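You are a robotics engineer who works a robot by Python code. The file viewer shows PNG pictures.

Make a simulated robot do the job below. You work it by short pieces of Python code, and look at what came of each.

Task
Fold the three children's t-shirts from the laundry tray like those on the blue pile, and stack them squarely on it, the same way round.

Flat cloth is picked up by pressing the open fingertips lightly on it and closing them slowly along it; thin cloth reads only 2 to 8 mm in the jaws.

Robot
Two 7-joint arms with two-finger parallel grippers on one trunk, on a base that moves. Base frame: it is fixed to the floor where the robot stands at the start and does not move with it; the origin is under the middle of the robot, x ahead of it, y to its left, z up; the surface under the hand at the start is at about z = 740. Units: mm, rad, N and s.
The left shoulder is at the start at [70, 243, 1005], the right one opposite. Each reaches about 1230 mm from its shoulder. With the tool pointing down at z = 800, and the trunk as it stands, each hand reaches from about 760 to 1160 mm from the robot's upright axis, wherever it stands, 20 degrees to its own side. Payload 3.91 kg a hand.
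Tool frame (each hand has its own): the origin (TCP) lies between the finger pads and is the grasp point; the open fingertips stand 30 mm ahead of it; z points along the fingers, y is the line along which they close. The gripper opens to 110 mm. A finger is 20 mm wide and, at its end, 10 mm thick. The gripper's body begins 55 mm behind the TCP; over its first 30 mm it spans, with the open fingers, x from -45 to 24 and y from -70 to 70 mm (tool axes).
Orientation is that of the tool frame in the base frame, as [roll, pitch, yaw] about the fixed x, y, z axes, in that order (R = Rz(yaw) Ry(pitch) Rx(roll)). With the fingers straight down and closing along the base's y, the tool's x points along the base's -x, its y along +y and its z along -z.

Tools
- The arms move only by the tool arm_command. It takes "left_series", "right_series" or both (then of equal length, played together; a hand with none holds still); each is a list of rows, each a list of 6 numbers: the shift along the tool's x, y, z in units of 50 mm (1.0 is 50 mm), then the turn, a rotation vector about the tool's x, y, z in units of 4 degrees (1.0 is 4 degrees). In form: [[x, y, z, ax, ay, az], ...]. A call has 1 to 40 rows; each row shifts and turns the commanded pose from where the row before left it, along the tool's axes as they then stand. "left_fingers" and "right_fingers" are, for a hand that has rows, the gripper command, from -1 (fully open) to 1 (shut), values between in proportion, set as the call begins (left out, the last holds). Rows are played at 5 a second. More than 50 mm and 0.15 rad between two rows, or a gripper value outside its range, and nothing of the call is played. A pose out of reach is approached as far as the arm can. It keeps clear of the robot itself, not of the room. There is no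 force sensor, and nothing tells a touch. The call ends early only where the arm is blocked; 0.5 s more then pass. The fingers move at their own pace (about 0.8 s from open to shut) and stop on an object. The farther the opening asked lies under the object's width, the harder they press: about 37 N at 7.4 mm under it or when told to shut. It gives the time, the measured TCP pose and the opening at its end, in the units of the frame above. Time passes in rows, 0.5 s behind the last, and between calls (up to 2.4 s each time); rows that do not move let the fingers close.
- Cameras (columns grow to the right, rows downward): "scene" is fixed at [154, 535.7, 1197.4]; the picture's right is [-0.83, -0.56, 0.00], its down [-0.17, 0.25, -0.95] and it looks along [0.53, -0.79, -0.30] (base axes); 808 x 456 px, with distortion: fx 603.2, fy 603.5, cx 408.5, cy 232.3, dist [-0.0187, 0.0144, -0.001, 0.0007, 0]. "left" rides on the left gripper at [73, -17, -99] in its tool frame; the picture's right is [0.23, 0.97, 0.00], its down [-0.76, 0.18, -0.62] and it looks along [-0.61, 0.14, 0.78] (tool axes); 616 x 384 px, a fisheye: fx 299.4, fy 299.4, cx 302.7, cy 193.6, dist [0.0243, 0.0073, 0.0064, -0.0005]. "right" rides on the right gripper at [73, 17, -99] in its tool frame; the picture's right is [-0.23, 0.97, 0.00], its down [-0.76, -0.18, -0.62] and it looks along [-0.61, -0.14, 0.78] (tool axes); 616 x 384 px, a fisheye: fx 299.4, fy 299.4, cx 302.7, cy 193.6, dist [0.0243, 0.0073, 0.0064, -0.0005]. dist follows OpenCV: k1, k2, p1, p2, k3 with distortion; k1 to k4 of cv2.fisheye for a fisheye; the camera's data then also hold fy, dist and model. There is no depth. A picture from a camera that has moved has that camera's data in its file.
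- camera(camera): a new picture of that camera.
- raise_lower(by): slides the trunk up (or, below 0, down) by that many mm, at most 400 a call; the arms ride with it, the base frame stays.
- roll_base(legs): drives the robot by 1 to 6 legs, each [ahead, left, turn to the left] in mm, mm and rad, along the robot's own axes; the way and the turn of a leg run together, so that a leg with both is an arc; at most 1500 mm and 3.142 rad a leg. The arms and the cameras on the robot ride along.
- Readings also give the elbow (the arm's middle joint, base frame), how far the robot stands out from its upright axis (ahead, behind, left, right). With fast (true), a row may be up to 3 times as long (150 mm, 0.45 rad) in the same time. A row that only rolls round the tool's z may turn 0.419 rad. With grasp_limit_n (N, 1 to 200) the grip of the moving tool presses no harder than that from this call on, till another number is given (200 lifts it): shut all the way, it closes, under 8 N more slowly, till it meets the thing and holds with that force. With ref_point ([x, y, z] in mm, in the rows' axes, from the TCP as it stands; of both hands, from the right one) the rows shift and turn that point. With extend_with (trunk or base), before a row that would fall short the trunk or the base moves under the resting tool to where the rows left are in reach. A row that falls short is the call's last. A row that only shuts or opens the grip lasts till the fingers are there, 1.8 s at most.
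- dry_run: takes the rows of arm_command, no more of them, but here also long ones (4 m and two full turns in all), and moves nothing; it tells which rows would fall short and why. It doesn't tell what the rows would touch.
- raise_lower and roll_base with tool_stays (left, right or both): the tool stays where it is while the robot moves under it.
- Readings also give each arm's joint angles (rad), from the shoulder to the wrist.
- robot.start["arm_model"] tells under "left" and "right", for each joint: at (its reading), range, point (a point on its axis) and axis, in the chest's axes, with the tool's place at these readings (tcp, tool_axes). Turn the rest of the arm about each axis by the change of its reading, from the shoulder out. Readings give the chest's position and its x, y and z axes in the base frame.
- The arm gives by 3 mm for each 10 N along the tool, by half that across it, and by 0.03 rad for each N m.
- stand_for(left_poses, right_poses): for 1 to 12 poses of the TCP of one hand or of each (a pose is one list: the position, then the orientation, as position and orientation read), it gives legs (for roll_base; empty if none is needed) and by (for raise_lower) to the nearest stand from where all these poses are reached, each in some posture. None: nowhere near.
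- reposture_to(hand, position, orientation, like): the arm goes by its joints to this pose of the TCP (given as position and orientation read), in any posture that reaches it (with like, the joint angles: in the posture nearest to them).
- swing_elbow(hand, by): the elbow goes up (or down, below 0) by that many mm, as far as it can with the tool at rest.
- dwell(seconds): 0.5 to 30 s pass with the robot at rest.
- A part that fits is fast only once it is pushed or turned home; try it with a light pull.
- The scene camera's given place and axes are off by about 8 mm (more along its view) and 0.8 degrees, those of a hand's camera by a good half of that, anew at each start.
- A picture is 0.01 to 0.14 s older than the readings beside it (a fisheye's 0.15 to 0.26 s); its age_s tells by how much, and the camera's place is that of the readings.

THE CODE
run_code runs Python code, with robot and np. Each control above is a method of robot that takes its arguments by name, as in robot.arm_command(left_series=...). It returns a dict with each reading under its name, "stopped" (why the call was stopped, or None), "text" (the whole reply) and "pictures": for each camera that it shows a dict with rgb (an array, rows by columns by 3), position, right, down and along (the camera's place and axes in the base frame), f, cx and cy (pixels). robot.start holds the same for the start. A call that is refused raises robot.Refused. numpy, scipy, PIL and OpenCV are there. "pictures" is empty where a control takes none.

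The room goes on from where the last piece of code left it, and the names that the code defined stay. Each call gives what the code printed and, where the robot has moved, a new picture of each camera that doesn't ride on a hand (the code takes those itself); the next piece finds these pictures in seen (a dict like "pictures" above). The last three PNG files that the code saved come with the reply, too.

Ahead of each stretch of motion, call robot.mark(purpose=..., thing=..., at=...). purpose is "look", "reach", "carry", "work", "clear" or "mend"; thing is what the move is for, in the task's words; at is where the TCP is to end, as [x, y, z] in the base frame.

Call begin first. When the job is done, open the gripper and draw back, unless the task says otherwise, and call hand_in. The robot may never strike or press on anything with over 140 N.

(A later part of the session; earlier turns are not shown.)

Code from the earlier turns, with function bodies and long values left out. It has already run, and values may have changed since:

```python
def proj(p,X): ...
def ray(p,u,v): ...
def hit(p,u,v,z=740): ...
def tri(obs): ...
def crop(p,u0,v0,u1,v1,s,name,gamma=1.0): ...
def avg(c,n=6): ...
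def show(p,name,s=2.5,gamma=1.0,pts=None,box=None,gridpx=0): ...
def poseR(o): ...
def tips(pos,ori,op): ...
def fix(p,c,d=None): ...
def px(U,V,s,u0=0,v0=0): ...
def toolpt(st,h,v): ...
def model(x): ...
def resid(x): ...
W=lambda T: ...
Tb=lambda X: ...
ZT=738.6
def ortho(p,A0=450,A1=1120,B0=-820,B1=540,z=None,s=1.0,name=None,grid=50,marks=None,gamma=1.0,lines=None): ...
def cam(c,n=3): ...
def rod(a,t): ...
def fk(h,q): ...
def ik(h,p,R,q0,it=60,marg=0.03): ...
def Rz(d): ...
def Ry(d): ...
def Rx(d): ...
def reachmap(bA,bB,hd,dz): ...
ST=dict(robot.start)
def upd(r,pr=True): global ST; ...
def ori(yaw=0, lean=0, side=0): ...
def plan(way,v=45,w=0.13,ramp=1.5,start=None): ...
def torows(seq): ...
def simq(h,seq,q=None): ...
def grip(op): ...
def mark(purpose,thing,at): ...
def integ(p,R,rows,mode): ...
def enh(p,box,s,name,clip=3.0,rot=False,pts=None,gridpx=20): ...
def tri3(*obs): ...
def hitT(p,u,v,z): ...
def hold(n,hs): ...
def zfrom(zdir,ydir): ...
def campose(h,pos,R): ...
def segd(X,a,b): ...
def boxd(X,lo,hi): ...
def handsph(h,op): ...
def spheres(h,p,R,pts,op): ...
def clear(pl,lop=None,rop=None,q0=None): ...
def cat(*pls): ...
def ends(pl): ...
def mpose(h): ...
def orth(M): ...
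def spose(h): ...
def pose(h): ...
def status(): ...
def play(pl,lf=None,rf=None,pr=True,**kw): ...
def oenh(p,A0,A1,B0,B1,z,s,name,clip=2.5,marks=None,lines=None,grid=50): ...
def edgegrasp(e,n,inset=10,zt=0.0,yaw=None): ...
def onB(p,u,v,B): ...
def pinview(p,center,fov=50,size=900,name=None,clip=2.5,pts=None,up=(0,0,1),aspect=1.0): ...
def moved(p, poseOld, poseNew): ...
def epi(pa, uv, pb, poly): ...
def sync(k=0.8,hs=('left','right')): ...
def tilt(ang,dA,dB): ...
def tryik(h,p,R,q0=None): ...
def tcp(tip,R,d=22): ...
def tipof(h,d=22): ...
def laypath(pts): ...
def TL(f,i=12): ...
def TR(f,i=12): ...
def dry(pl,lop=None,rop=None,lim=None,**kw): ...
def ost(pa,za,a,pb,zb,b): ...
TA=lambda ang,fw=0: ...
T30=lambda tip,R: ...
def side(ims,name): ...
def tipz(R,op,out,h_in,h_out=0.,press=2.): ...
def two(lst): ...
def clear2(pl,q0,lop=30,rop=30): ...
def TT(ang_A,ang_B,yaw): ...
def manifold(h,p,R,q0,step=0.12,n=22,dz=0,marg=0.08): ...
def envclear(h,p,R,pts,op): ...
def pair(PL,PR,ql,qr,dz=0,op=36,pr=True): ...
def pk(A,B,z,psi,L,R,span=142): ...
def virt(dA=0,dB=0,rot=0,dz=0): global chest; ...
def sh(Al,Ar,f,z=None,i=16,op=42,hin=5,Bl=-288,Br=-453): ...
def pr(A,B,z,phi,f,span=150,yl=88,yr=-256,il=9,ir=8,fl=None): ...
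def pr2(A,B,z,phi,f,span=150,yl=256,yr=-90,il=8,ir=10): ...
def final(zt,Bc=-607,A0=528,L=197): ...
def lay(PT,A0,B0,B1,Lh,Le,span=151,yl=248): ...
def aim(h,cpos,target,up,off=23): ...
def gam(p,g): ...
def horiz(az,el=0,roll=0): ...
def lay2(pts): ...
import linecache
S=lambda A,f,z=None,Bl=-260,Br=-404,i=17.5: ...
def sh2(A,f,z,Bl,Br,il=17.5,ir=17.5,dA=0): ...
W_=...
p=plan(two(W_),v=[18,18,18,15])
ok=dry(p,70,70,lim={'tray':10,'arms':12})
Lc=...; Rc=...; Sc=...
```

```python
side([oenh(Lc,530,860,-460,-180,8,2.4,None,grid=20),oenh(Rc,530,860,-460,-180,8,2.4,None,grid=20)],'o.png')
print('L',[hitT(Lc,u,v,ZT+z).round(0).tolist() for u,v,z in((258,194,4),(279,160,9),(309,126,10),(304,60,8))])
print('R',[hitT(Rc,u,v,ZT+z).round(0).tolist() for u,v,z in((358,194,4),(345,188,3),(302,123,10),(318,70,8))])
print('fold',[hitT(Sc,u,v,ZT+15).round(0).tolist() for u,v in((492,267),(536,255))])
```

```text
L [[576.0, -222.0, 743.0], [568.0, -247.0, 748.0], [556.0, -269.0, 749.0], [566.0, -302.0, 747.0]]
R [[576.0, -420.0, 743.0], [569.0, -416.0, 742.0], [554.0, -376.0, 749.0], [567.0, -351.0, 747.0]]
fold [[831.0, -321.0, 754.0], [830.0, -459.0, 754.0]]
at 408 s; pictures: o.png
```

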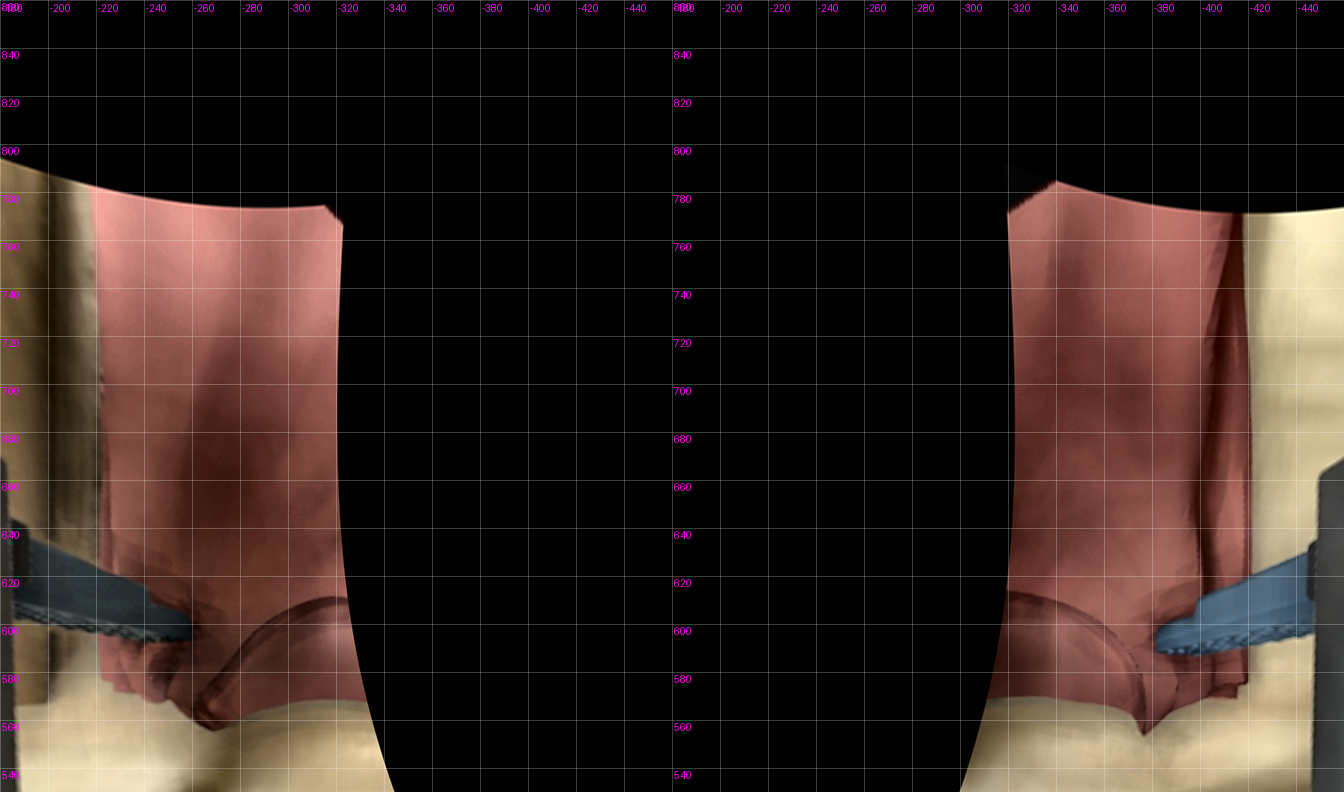

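```python
sync()
RLn=TL(14,9)@ori(88); RRn=TR(14,8)@ori(-256)
zl=tipz(RLn,44,(-1,0),11); zr=tipz(RRn,44,(-1,0),11); print(zl-ZT,zr-ZT)
gl=np.array([581,-247,zl]); gr=np.array([581,-392,zr])
w={'left':[T30([562,-250,778],TL(6,14)@ori(90)),T30([578,-240,795],TL(13,16)@ori(90)),T30([582,-245,790],RLn),T30([583,-247,773],RLn),T30(gl,RLn)],
   'right':[T30([560,-396,785],TR(5,22)@ori(-100)),T30([580,-408,800],TR(12,15)@ori(-175)),T30([585,-395,793],RRn),T30([584,-392,773],RRn),T30(gr,RRn)]}
p1=plan(w,v=[25,30,30,22,15],w=0.145); ok=dry(p1,44,44,lim={'tray':10,'arms':12})
if ok:
    mark('reach','red t-shirt, both neck-end corners, all layers',T30(gl,RLn)[0])
    play(p1,lf=44,rf=44)
    Lc=cam('left',4); Rc=cam('right',4)
    side([enh(gam(Lc,.8),(180,0,420,240),2.6,None,2.0),enh(gam(Rc,.8),(180,0,420,240),2.6,None,2.0)],'l.png')
    Sc=cam('scene',8); enh(Sc,(480,240,660,340),6,'s.png',2.5)
```

```text
6.45669647797672 6.43011300373314
25 rows; ikerr {'left': 0.001, 'right': 0.001} {'l:towel': (99, 20), 'l:tray': (14, 25), 'l:tipZ': (-1, 25), 'r:pile': (36, 25), 'r:tipZ': (-1, 25), 'arms': (20, 1)}
  q {'left': [1.15, 0.3, -1.84, 2.1, -2.4, 1.37, 0.24], 'right': [0.71, 1.28, -1.43, 2.39, -2.47, 1.11, 2.69]}
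   every row is in reach
t 413.3 stopped None
  left [ 573.6 -242.3  777.9] dev [-0.2  0.1  4.1] [-0.5  0.   0.2] open 43.4 elbow [ 607.  280. 1032.] q [ 1.14  0.3  -1.83  2.12 -2.41  1.37  0.24]
  right [ 574.  -395.5  779.2] dev [0.2 0.7 5.4] [-0.4  0.2  0.1] open 42.9 elbow [ 363. -867. 1117.] q [ 0.71  1.28 -1.43  2.4  -2.48  1.12  2.69]
at 413 s; pictures: scene, l.png, s.png
```

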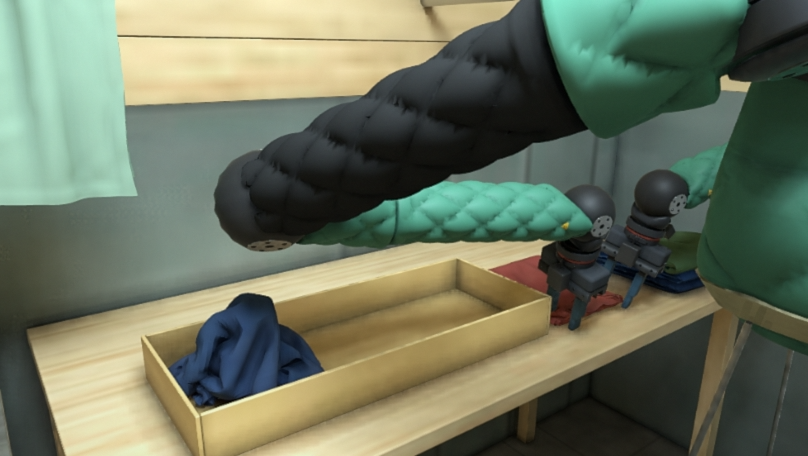

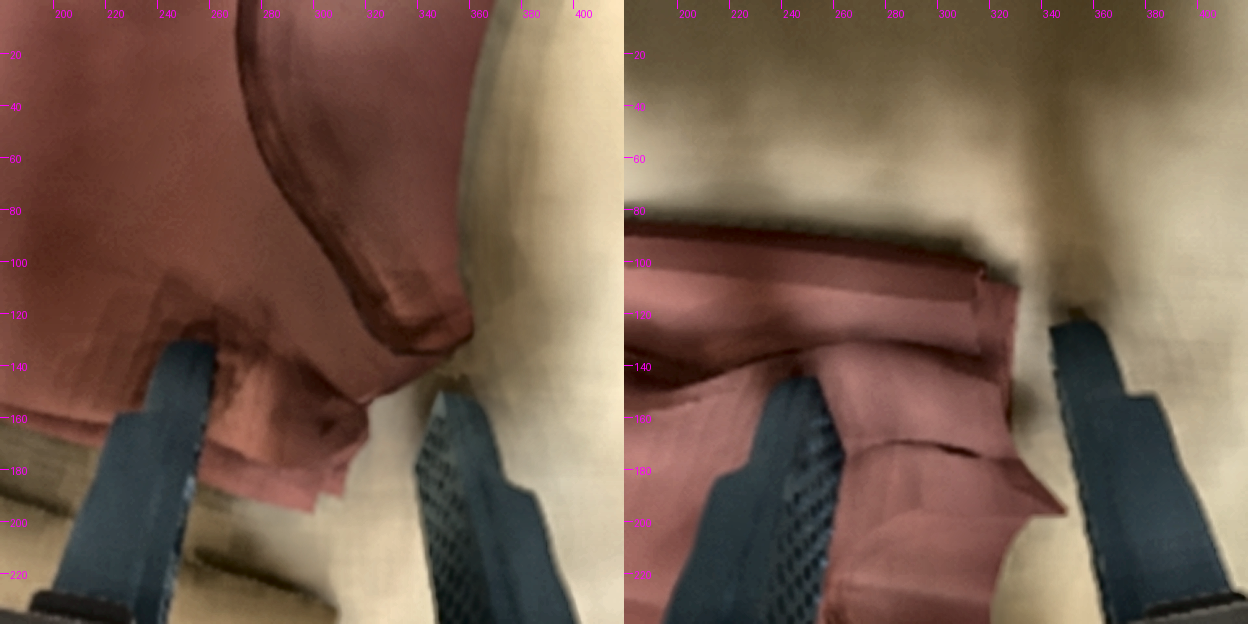

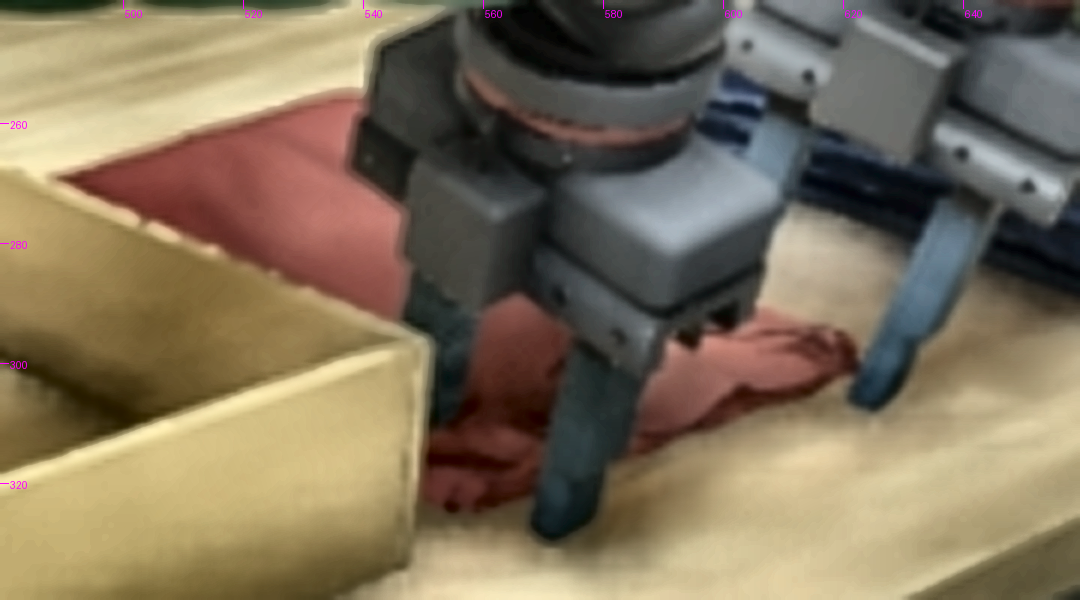

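```python
mark('carry','folded red t-shirt',T30([765,-443,762],ori(0))[0])
play(hold(2,['left','right']),lf=0,rf=0)
p2=plan({'left':[T30(gl+[4,0,25],RLn),T30(gl+[22,-3,75],TL(10,9)@ori(88))],'right':[T30(gr+[4,0,25],RRn),T30(gr+[22,-3,75],TR(10,8)@ori(-256))]},v=[20,30]); ok=dry(p2,8,8)
if ok and min(ST['left_opening'],ST['right_opening'])>2: play(p2)
Lc=cam('left',4); Rc=cam('right',4)
side([enh(gam(Lc,.8),(120,0,480,260),1.8,None,2.0),enh(gam(Rc,.8),(120,0,480,260),1.8,None,2.0)],'l.png')
Sc=cam('scene',8); enh(Sc,(480,220,660,340),6,'s.png',2.5)
```

```text
t 414.3 stopped None
  left [ 574.1 -242.9  774.7] dev [ 0.3 -0.6  0.9] [-0.3 -0.1  0.1] open 4.8 elbow [ 608.  280. 1029.] q [ 1.14  0.3  -1.84  2.12 -2.42  1.37  0.24]
  right [ 574.6 -396.8  776.1] dev [ 0.9 -0.7  2.3] [ 0.2 -0.   0.2] open 5.2 elbow [ 363. -870. 1119.] q [ 0.71  1.28 -1.43  2.4  -2.48  1.1   2.69]
5 rows; ikerr {'left': 0.001, 'right': 0.0} {'l:towel': (96, 5), 'l:tray': (21, 1), 'l:tipZ': (10, 1), 'r:pile': (43, 1), 'r:tipZ': (11, 1), 'arms': (27, 1)}
  q {'left': [1.22, 0.3, -1.74, 2.11, -2.19, 1.4, 0.17], 'right': [0.83, 1.31, -1.36, 2.41, -2.2, 1.2, 2.59]}
   every row is in reach
t 416.0 stopped None
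  left [ 596.1 -244.   847.5] dev [-1.7  1.4 -1.7] [0.  0.2 0.1] open 4.5 elbow [ 626.  282. 1080.] q [ 1.23  0.31 -1.74  2.14 -2.2   1.4   0.19]
  right [ 597.8 -398.3  852.1] dev [0.  0.8 2.8] [-0.2 -0.  -0.2] open 4.8 elbow [ 371. -875. 1149.] q [ 0.85  1.31 -1.37  2.44 -2.21  1.21  2.61]
at 416 s; pictures: scene, l.png, s.png
```

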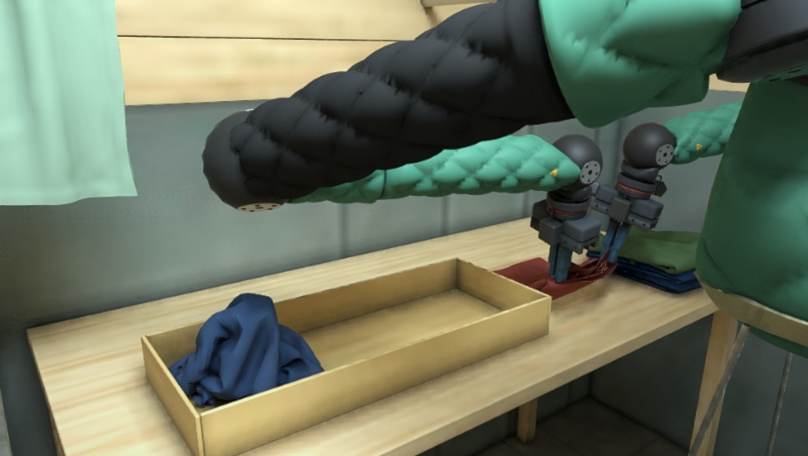

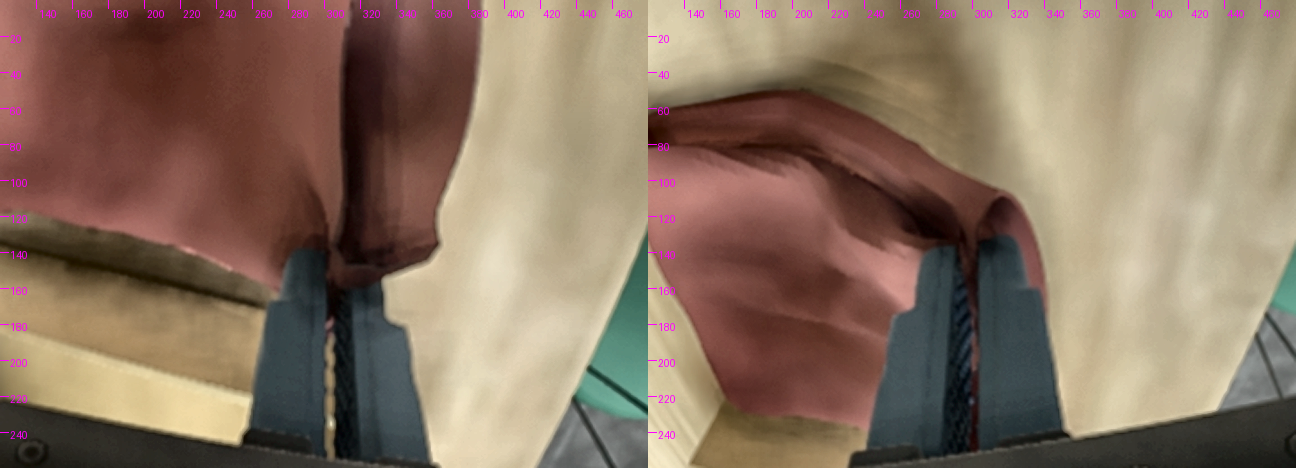

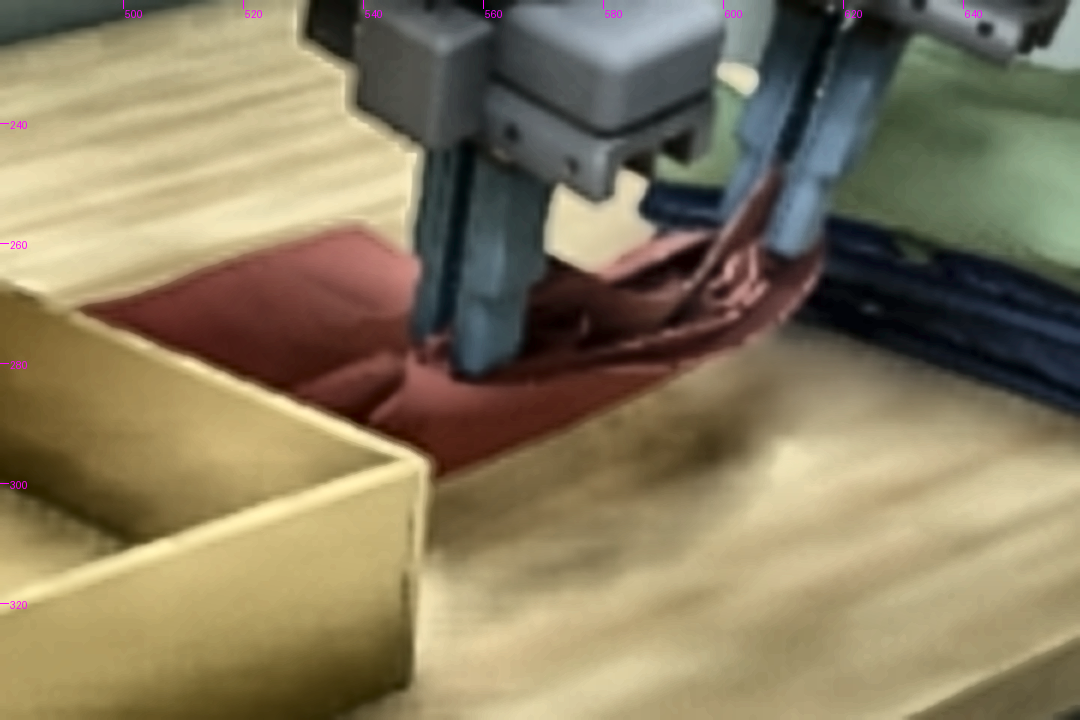

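```python
sync()
p3=plan(two([pr(655,-330,905,0,5,147),pr(710,-340,968,15,2),pr(755,-310,975,60,2,il=11),pr(765,-252,970,90,2,il=13,ir=10)]),v=[32,32,32,30],w=0.12)
ok=dry(p3,6,6)
if ok:
    play(p3)
    Lc=cam('left',4); Rc=cam('right',4)
    side([enh(gam(Lc,.8),(120,0,480,260),1.8,None,2.0),enh(gam(Rc,.8),(120,0,480,260),1.8,None,2.0)],'l.png')
    Sc=cam('scene',8); enh(Sc,(420,130,620,320),5,'s.png',2.5)
```

```text
20 rows; ikerr {'left': 0.001, 'right': 0.0} {'l:rail': (93, 8), 'l:towel': (79, 5), 'l:tray': (46, 1), 'r:rail': (34, 16), 'arms': (28, 1)}
  q {'left': [1.32, 0.23, -1.48, 2.01, -2.01, 1.75, 1.6], 'right': [1.26, 0.76, -1.29, 1.81, -1.6, 1.73, 0.88]}
   every row is in reach
t 421.3 stopped None
  left [ 683.7 -255.6 1002. ] dev [ 0.4 -2.6  2.8] [ 0.2  0.  -0.3] open 4.4 elbow [ 656.  237. 1143.] q [ 1.35  0.22 -1.5   2.03 -1.99  1.75  1.63]
  right [ 845.6 -252.5  997.6] dev [ 0.4  0.6 -1.9] [-0.1 -0.1  0.1] open 4.3 elbow [ 615. -686. 1143.] q [ 1.25  0.77 -1.28  1.84 -1.61  1.74  0.89]
at 423 s; pictures: scene, l.png, s.png
```

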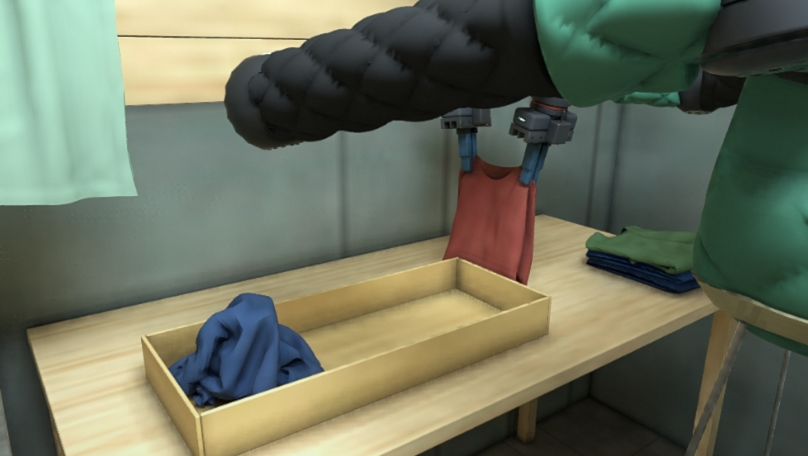

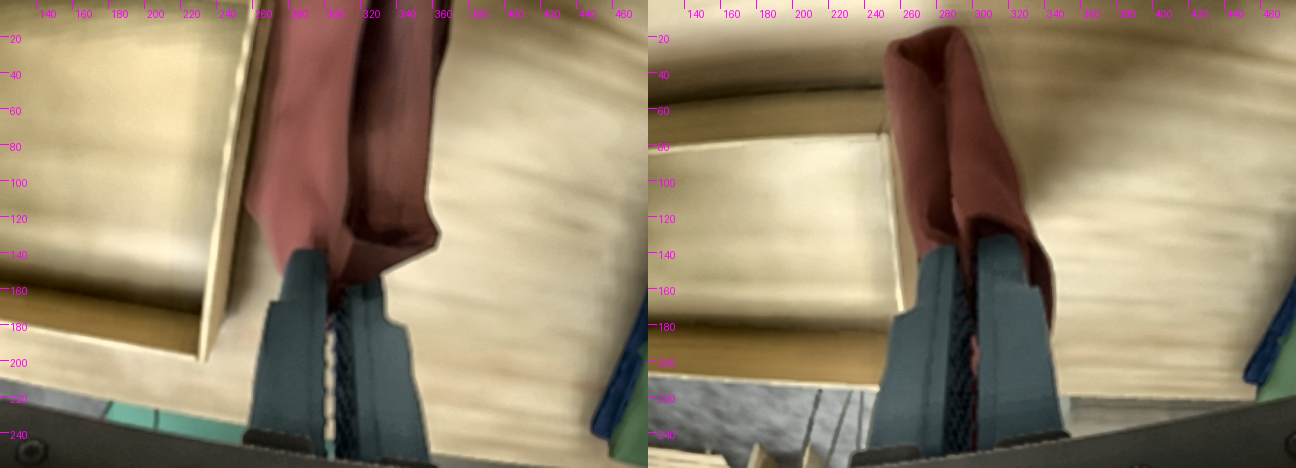

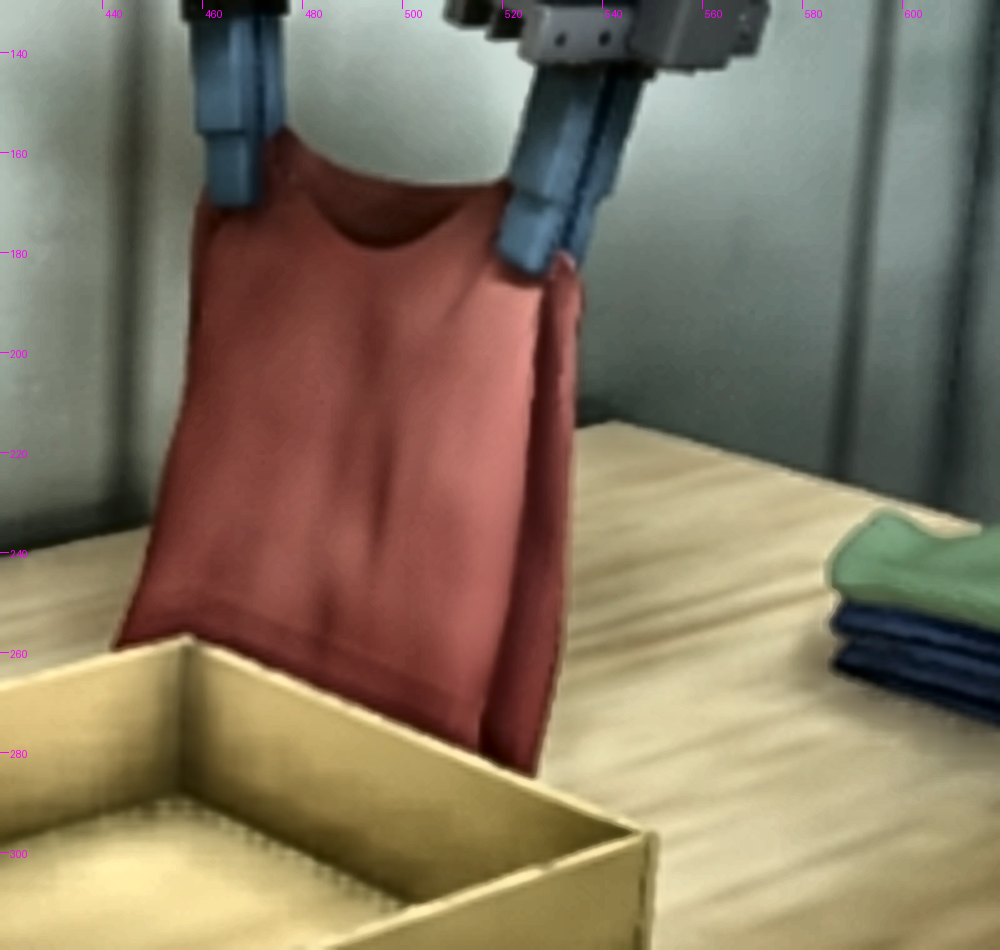

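```python
sync()
p4=plan(two([pr(765,-254,942,90,4,150,il=14,ir=10),pr(765,-307,890,90,10,151,il=16,ir=11),pr(765,-374,830,90,18,152,il=18,ir=12),pr(765,-427,783,90,26,152,il=18,ir=13),pr(765,-446,763,90,31,152,il=18,ir=13)]),v=[25,30,30,26,18])
assert dry(p4,6,6)
mark('carry','folded red t-shirt',pr(765,-446,763,90,31,152,il=18,ir=13)[1][0])
play(p4)
Lc=cam('left',4); Rc=cam('right',4)
side([enh(gam(Lc,.8),(60,0,500,260),1.6,None,2.0),enh(gam(Rc,.8),(60,0,500,260),1.6,None,2.0)],'l.png')
Sc=cam('scene',8); enh(Sc,(440,190,640,320),5,'s.png',2.5)
```

```text
14 rows; ikerr {'left': 0.001, 'right': 0.001} {'l:towel': (97, 1), 'l:pile': (-13, 14), 'l:tipZ': (17, 14), 'l:bodyZ': (50, 14), 'r:rail': (60, 1), 'r:tipZ': (18, 14), 'r:bodyZ': (59, 14), 'arms': (39, 14)}
  q {'left': [1.2, -0.36, -1.86, 1.29, -2.14, 1.9, 1.6], 'right': [0.85, 1.05, -1.17, 1.59, -1.32, 1.27, 0.2]}
   every row is in reach
t 425.8 stopped None
  left [ 680.8 -463.1  788.1] dev [ 0.6 -1.9  0.8] [-0.1 -0.2  0.2] open 4.4 elbow [ 629.  -76. 1092.] q [ 1.25 -0.36 -1.9   1.32 -2.08  1.87  1.64]
  right [ 848.7 -460.   789.4] dev [1.2 1.3 1.4] [ 0.   0.  -0.2] open 4.3 elbow [ 464. -807. 1075.] q [ 0.86  1.06 -1.16  1.62 -1.33  1.27  0.22]
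at 426 s; pictures: scene, l.png, s.png
```

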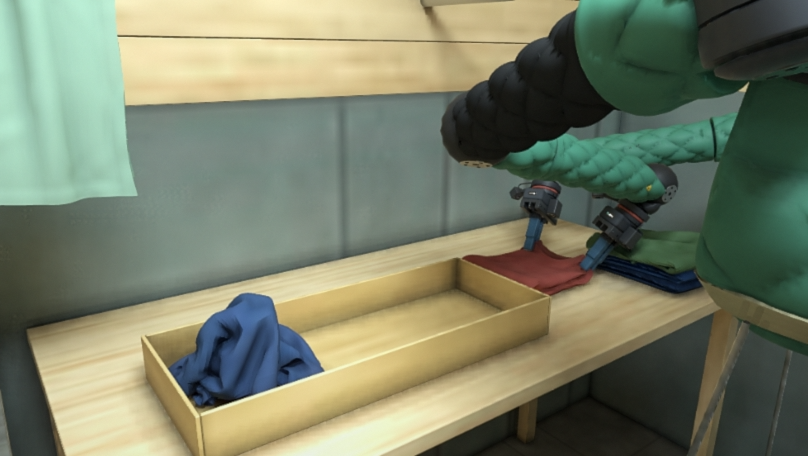

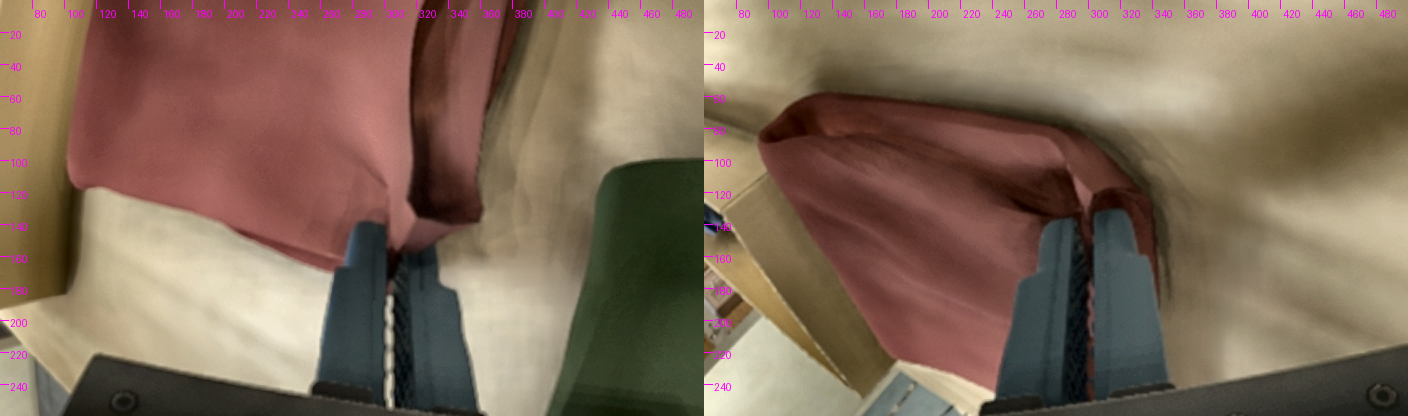

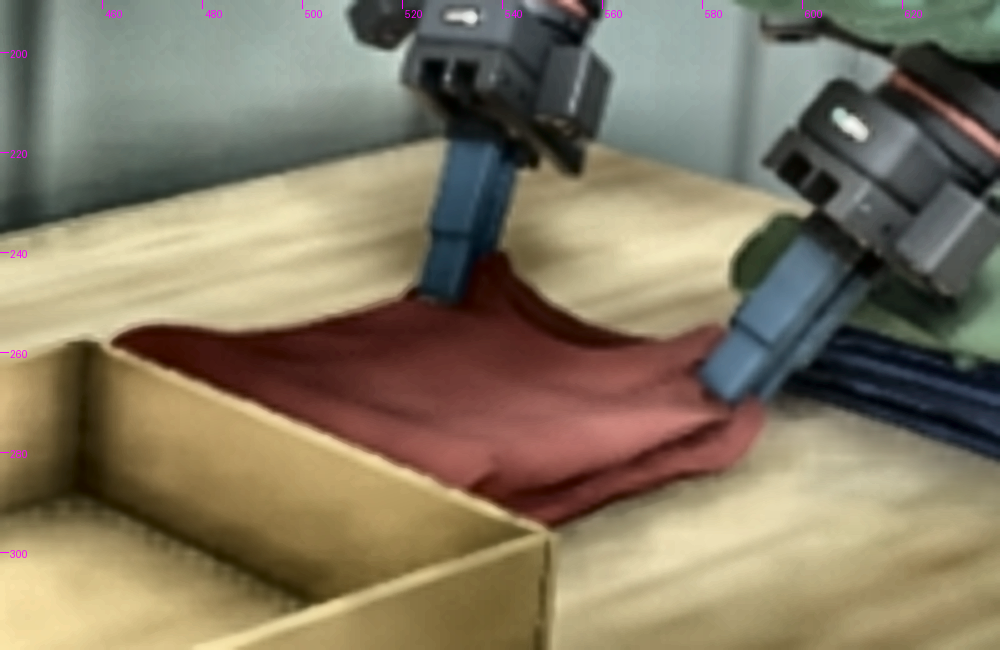

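```python
sync()
a,b=pr(765,-458,790,90,25,152,il=17,ir=12)
a2,b2=pr2(764,-460,800,-90,14,146)
w={'left':[a,T30([700,-415,850],TT(10,10,176)),T30([755,-335,870],TT(2,-8,170)),T30([825,-390,850],TT(-6,4,168)),a2],
   'right':[b,T30([835,-500,855],TT(-8,18,-170)),T30([770,-560,890],TT(0,14,-176)),T30([700,-525,865],TT(8,14,-180)),b2]}
p5=cat(hold(2,['left','right']),plan(w,v=[20,38,38,38,30])); ok=dry(p5,30,30)
if ok:
    mark('reach','folded red t-shirt, neck-end corners with the hands swapped',b2[0])
    play(p5,lf=30,rf=30)
    Lc=cam('left',6); Rc=cam('right',6)
    side([enh(gam(Lc,.8),(60,0,560,260),1.4,None,2.0),enh(gam(Rc,.8),(60,0,560,260),1.4,None,2.0)],'l.png')
    side([oenh(Lc,620,900,-560,-190,10,1.9,None,grid=20),oenh(Rc,620,900,-560,-190,10,1.9,None,grid=20)],'o.png')
    Sc=cam('scene',8); enh(Sc,(440,190,710,320),4.4,'s.png',2.5)
```

```text
17 rows; ikerr {'left': 0.0, 'right': 0.001} {'l:pile': (-13, 1), 'l:tipZ': (12, 1), 'l:bodyZ': (51, 1), 'r:pile': (14, 16), 'r:tipZ': (12, 1), 'arms': (25, 16)}
  q {'left': [1.27, -0.36, -1.66, 0.85, -1.77, 1.67, 0.91], 'right': [0.8, 1.35, -1.27, 2.2, -1.99, 1.01, 0.98]}
   every row is in reach
t 430.2 stopped None
  left [ 840.4 -465.7  827.8] dev [-0.7  1.5 -1. ] [-0.1  0.3 -0.1] open 29.5 elbow [ 637.  -66. 1110.] q [ 1.27 -0.35 -1.66  0.89 -1.76  1.68  0.93]
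  right [ 686.4 -467.3  830.2] dev [ 0.6 -0.1  1.5] [0.1 0.3 0. ] open 30.4 elbow [ 348. -883. 1162.] q [ 0.78  1.36 -1.24  2.22 -1.99  1.01  0.98]
at 430 s; pictures: scene, l.png, o.png, s.png
```

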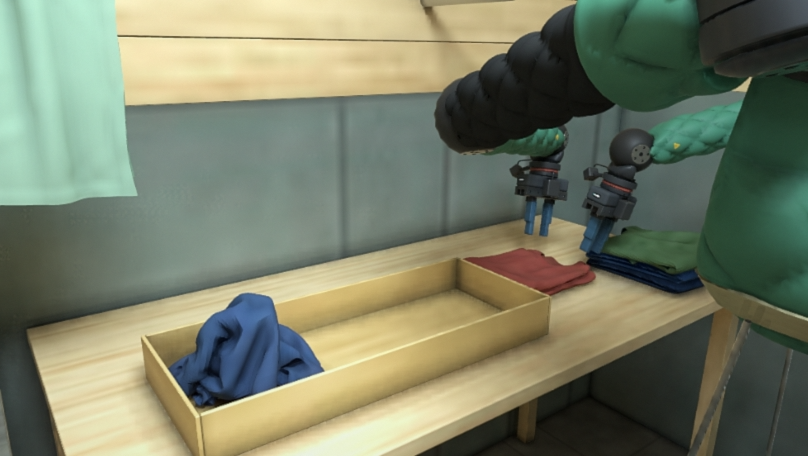

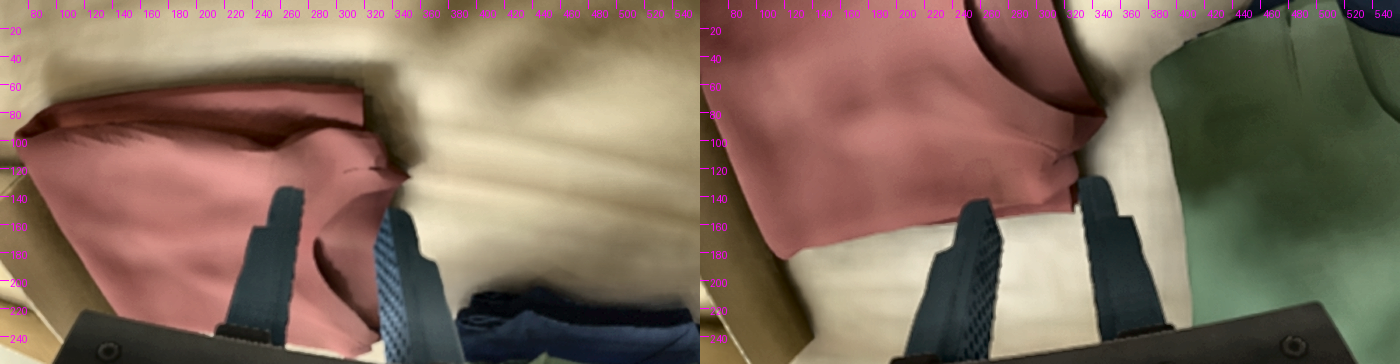

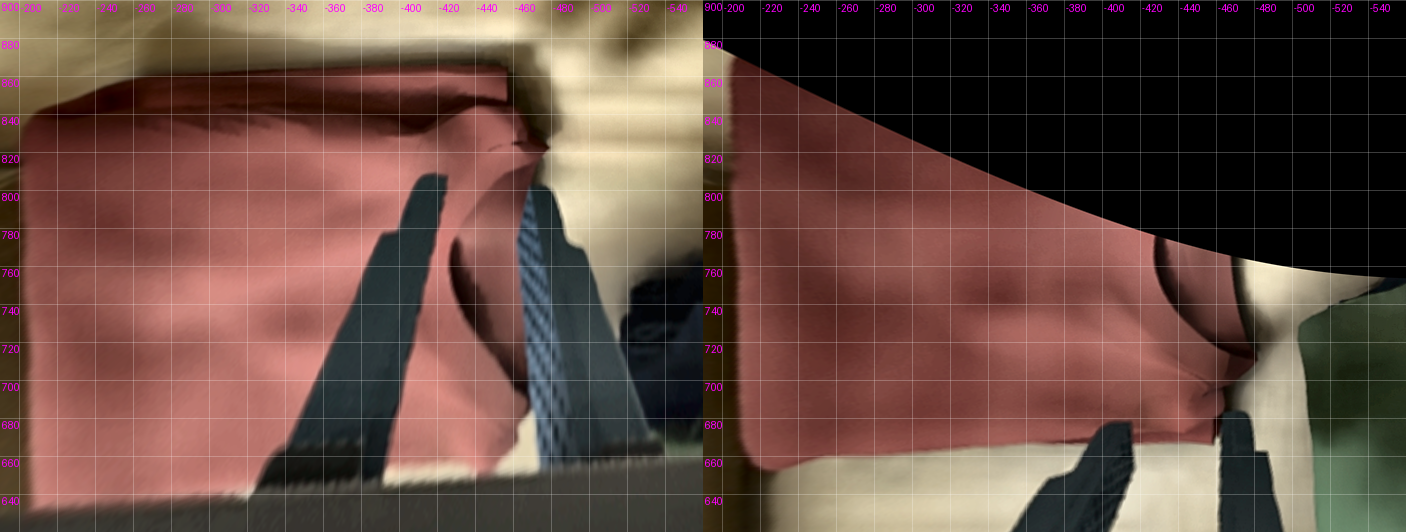

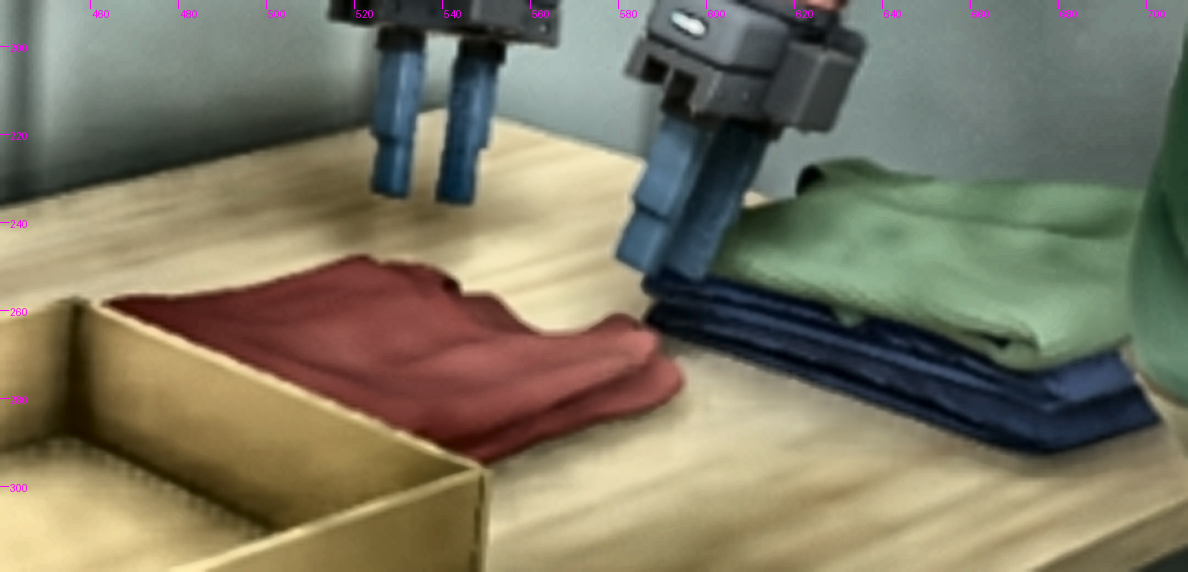

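```python
sync()
a,b=pr2(760.5,-451,746,-90,14,151); RLn,RRn=a[1],b[1]
gl=np.array([836,-451,tipz(RLn,46,(0,-1),11)+1]); gr=np.array([685,-451,tipz(RRn,46,(0,-1),11)+1])
p7=plan({'left':[T30(gl+[0,-2,27],RLn),T30(gl,RLn)],'right':[T30(gr+[0,-2,27],RRn),T30(gr,RRn)]},v=[22,15]); assert dry(p7,46,46)
mark('reach','folded red t-shirt, neck-end corners',T30(gr,RRn)[0])
play(p7,lf=46,rf=46)
Lc=cam('left',4); Rc=cam('right',4)
side([enh(gam(Lc,.8),(180,0,420,240),2.6,None,2.0),enh(gam(Rc,.8),(180,0,420,240),2.6,None,2.0)],'l.png')
Sc=cam('scene',8); enh(Sc,(480,200,660,310),6,'s.png',2.5)
```

```text
5 rows; ikerr {'left': 0.001, 'right': 0.001} {'l:pile': (33, 5), 'l:tipZ': (0, 5), 'r:pile': (-2, 5), 'r:tipZ': (0, 5), 'arms': (31, 1)}
  q {'left': [1.21, -0.37, -1.7, 0.79, -1.79, 1.62, 0.87], 'right': [0.72, 1.3, -1.28, 2.15, -2.08, 0.96, 1.0]}
   every row is in reach
t 431.4 stopped None
  left [ 838.2 -459.   776.9] dev [-1.9 -0.7  2.4] [ 0.1 -0.  -0. ] open 45.3 elbow [ 626.  -75. 1083.] q [ 1.23 -0.36 -1.7   0.83 -1.79  1.63  0.9 ]
  right [ 677.5 -458.1  778.5] dev [-2.4  0.1  3.5] [-0.4 -0.1  0.1] open 45.0 elbow [ 358. -876. 1140.] q [ 0.76  1.32 -1.32  2.18 -2.09  0.96  1.02]
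at 432 s; pictures: scene, l.png, s.png
```

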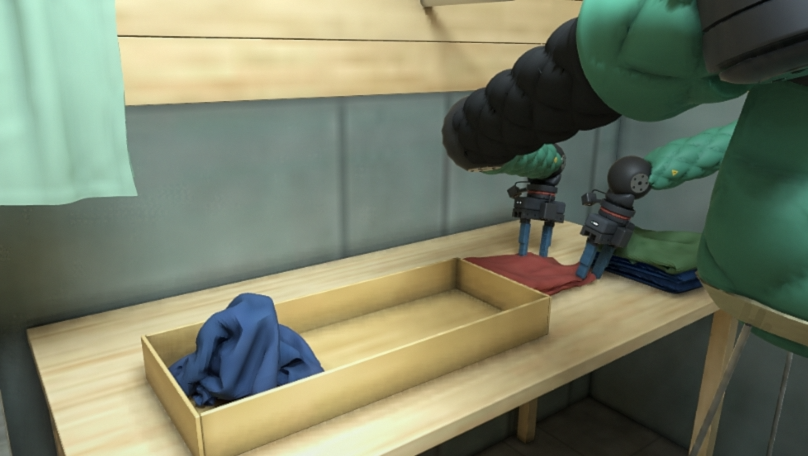

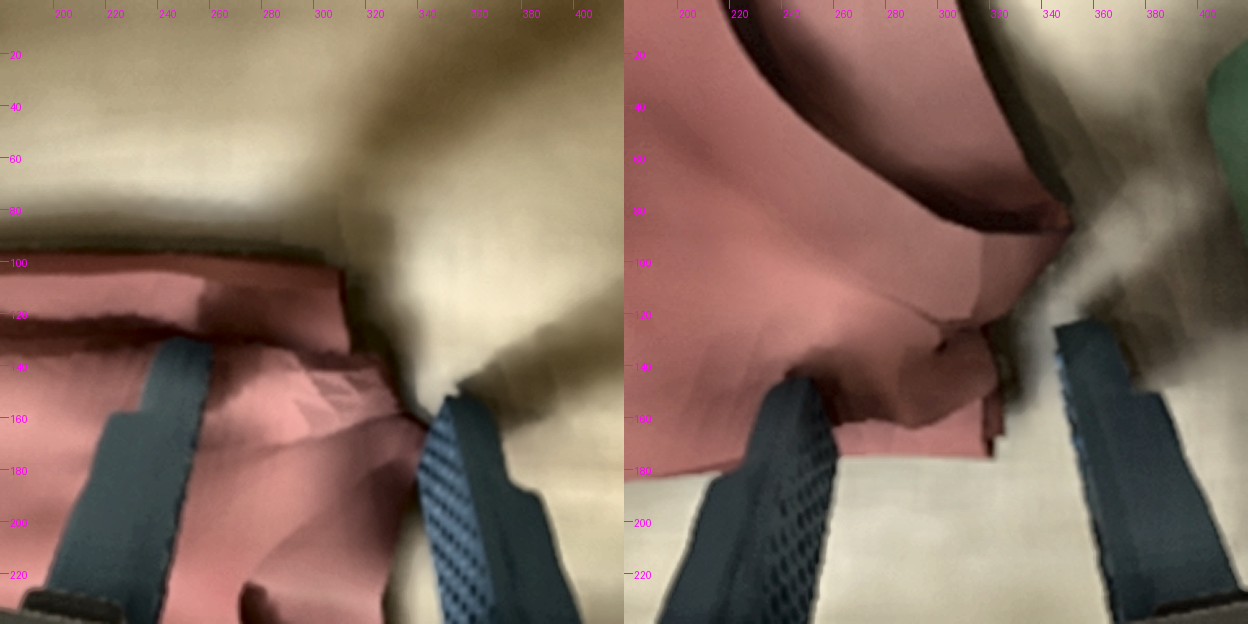

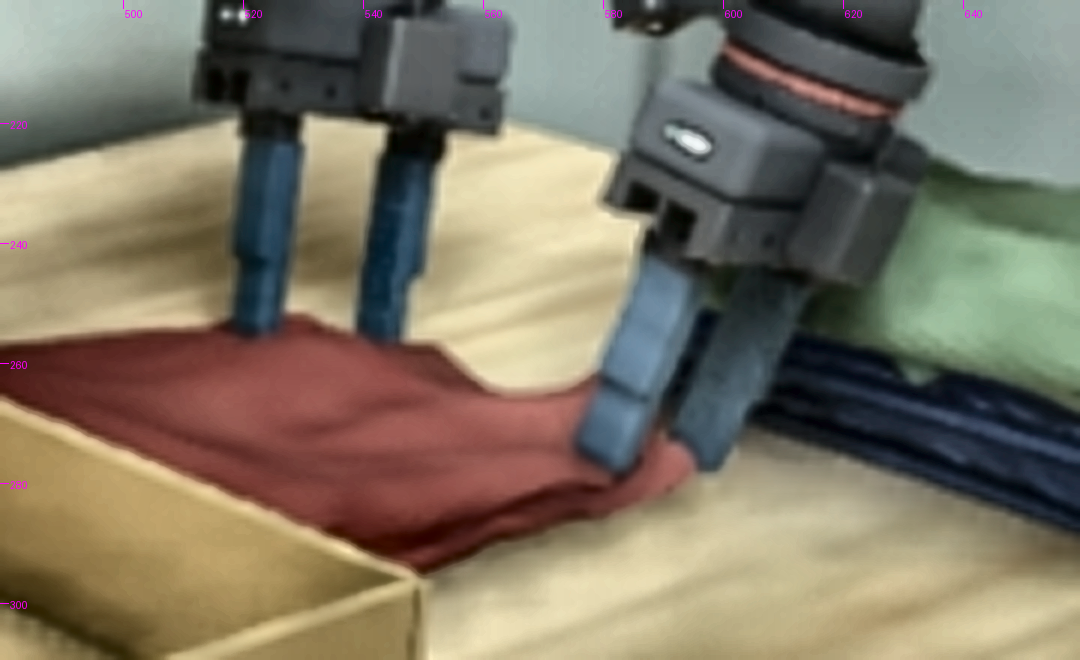

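```python
mark('carry','folded red t-shirt, onto the blue pile',T30([728,-612,815],ori(0))[0])
play(hold(2,['left','right']),lf=0,rf=0)
p2=plan(two([pr2(760.5,-449,772,-90,14,151),pr2(760,-432,827,-90,10,151)]),v=[20,30]); ok=dry(p2,8,8)
if ok and min(ST['left_opening'],ST['right_opening'])>3: play(p2)
Lc=cam('left',4); Rc=cam('right',4)
side([enh(gam(Lc,.8),(120,0,480,260),1.8,None,2.0),enh(gam(Rc,.8),(120,0,480,260),1.8,None,2.0)],'l.png')
Sc=cam('scene',8); enh(Sc,(460,180,660,310),5,'s.png',2.5)
PT=ZT+52
hang=pr2(532,-619,PT+232,0,0,151,yl=250,il=12)
p8=plan(two([pr2(748,-405,930,-84,4,151),pr2(715,-450,1005,-62,0,151,il=10),pr2(660,-530,1030,-36,0,151,il=10),pr2(590,-592,1035,-12,0,151,yl=252,il=11),hang]),v=[32,32,32,30,24],w=.11)
ok=dry(p8,6,6)
```

```text
t 436.9 stopped None
  left [ 839.9 -459.9  777.2] dev [-0.2 -1.7  2.7] [0.1 0.2 0.2] open 7.1 elbow [ 624.  -76. 1083.] q [ 1.23 -0.36 -1.7   0.83 -1.79  1.63  0.9 ]
  right [ 678.3 -458.9  775.3] dev [-1.6 -0.7  0.3] [-0.  -0.4 -0. ] open 4.3 elbow [ 358. -874. 1140.] q [ 0.75  1.32 -1.32  2.18 -2.09  0.94  1.02]
5 rows; ikerr {'left': 0.001, 'right': 0.001} {'l:pile': (38, 1), 'l:tipZ': (12, 1), 'r:pile': (5, 1), 'r:tipZ': (12, 1), 'arms': (34, 2)}
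  q {'left': [1.29, -0.26, -1.62, 1.02, -1.74, 1.66, 0.96], 'right': [0.85, 1.31, -1.27, 2.26, -2.04, 1.15, 1.08]}
   every row is in reach
t 438.4 stopped None
  left [ 839.9 -440.4  856.3] dev [ 0.2 -3.2  0. ] [ 0.2 -0.1  0.1] open 5.6 elbow [ 652.  -18. 1117.] q [ 1.3  -0.25 -1.62  1.04 -1.74  1.66  0.98]
  right [ 677.2 -437.7  855. ] dev [-2.1 -0.5 -1.1] [-0.2 -0.  -0.1] open 3.9 elbow [ 371. -875. 1153.] q [ 0.83  1.32 -1.25  2.29 -2.05  1.16  1.09]
21 rows; ikerr {'left': 0.001, 'right': 0.001} {'l:rail': (3, 10), 'r:rwall': (114, 12), 'arms': (35, 3)}
  q {'left': [1.03, -0.32, -1.28, 1.78, -2.09, 1.88, 3.0], 'right': [1.07, 2.0, -1.25, 2.31, -1.35, 1.27, -1.19]}
   every row is in reach
   TOO CLOSE {'l:rail': 3}
at 439 s; pictures: scene, l.png, s.png
```

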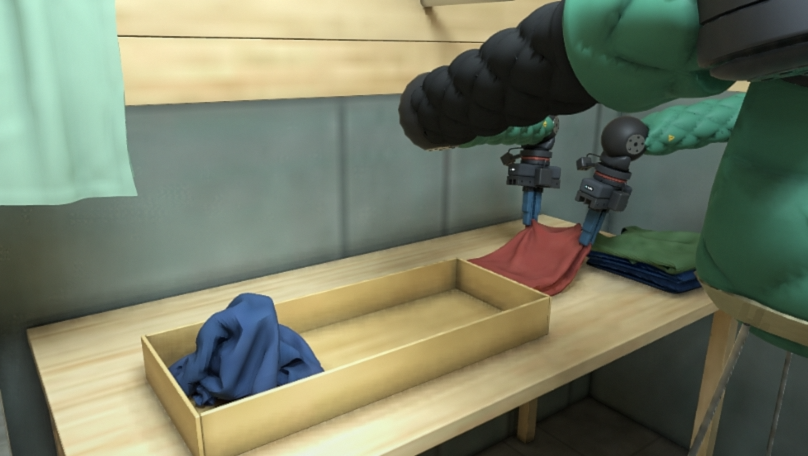

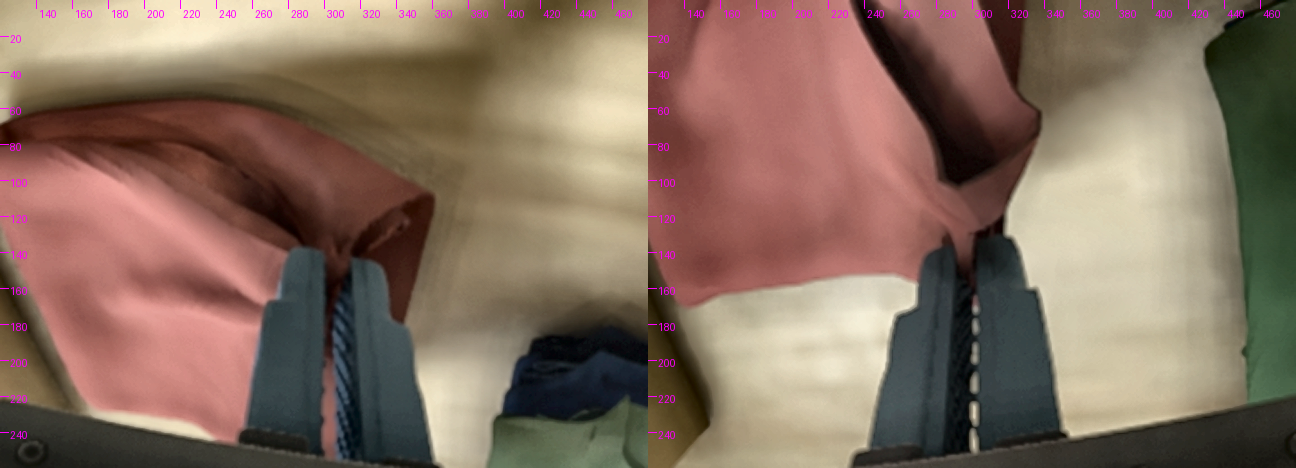

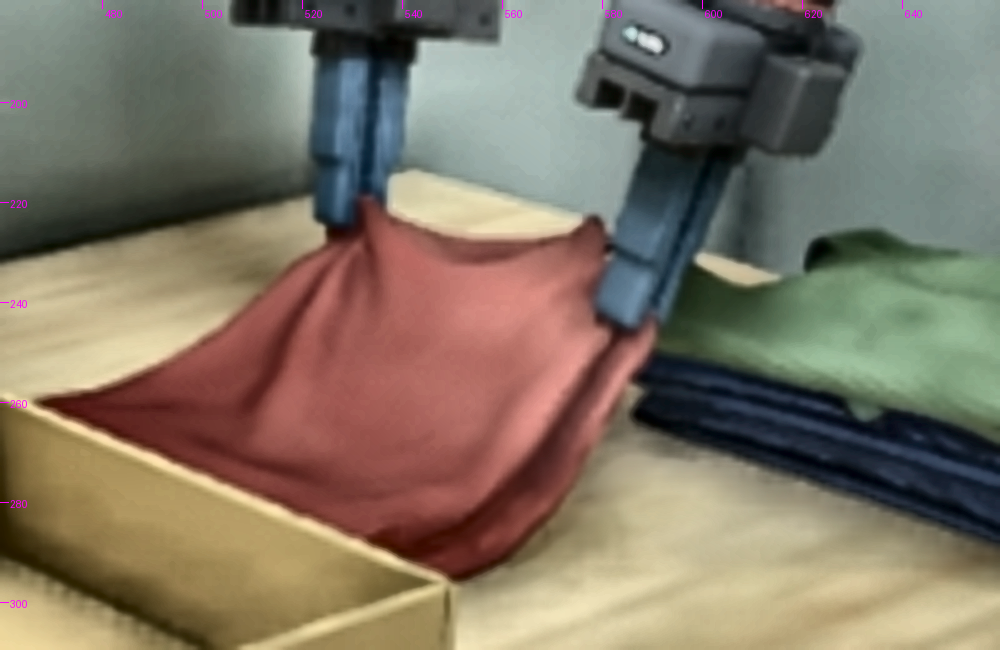

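```python
sync()
hang=pr2(532,-619,PT+232,0,0,151,yl=250,il=12)
p8=plan(two([pr2(738,-395,925,-84,4,151),pr2(665,-400,985,-62,0,151,il=10),pr2(600,-460,1030,-38,0,151,il=10),pr2(552,-570,1036,-12,0,151,yl=252,il=11),hang]),v=[32,32,32,30,24],w=.11)
ok=dry(p8,6,6)
if ok:
    play(p8)
    Lc=cam('left',6); Rc=cam('right',6); Sc=cam('scene',8)
    enh(gam(Lc,.8),(0,0,616,300),2,'l.png',2.0,gridpx=40); enh(gam(Rc,.8),(0,0,616,300),2,'r.png',2.0,gridpx=40)
    enh(Sc,(560,120,740,310),5,'s.png',2.5)
```

```text
20 rows; ikerr {'left': 0.001, 'right': 0.068} {'l:rail': (26, 9), 'r:rwall': (115, 12), 'arms': (35, 4)}
  q {'left': [1.03, -0.32, -1.28, 1.78, -2.09, 1.88, 3.0], 'right': [1.01, 2.01, -1.21, 2.31, -1.34, 1.24, -1.19]}
   left hand would fall short: row 16, 17, 19 (row 16: the arm would meet the other arm; short by 24.0 mm and 0.07 rad; the last pose is in reach with the trunk moved by -50.0 mm; with extend_with the robot looks for a place from which the rows are in reach)
right hand would fall short: row 8, 9, 10, 11, 12, 13, 14, 16, 18 (row 8: joint 4 at its end (1 is at the shoulder); short by 10.0 mm and 0.035 rad; another posture of the arm reaches the last pose; with extend_with the robot looks for a place from which the rows are in reach)
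at 439 s; pictures: scene
```

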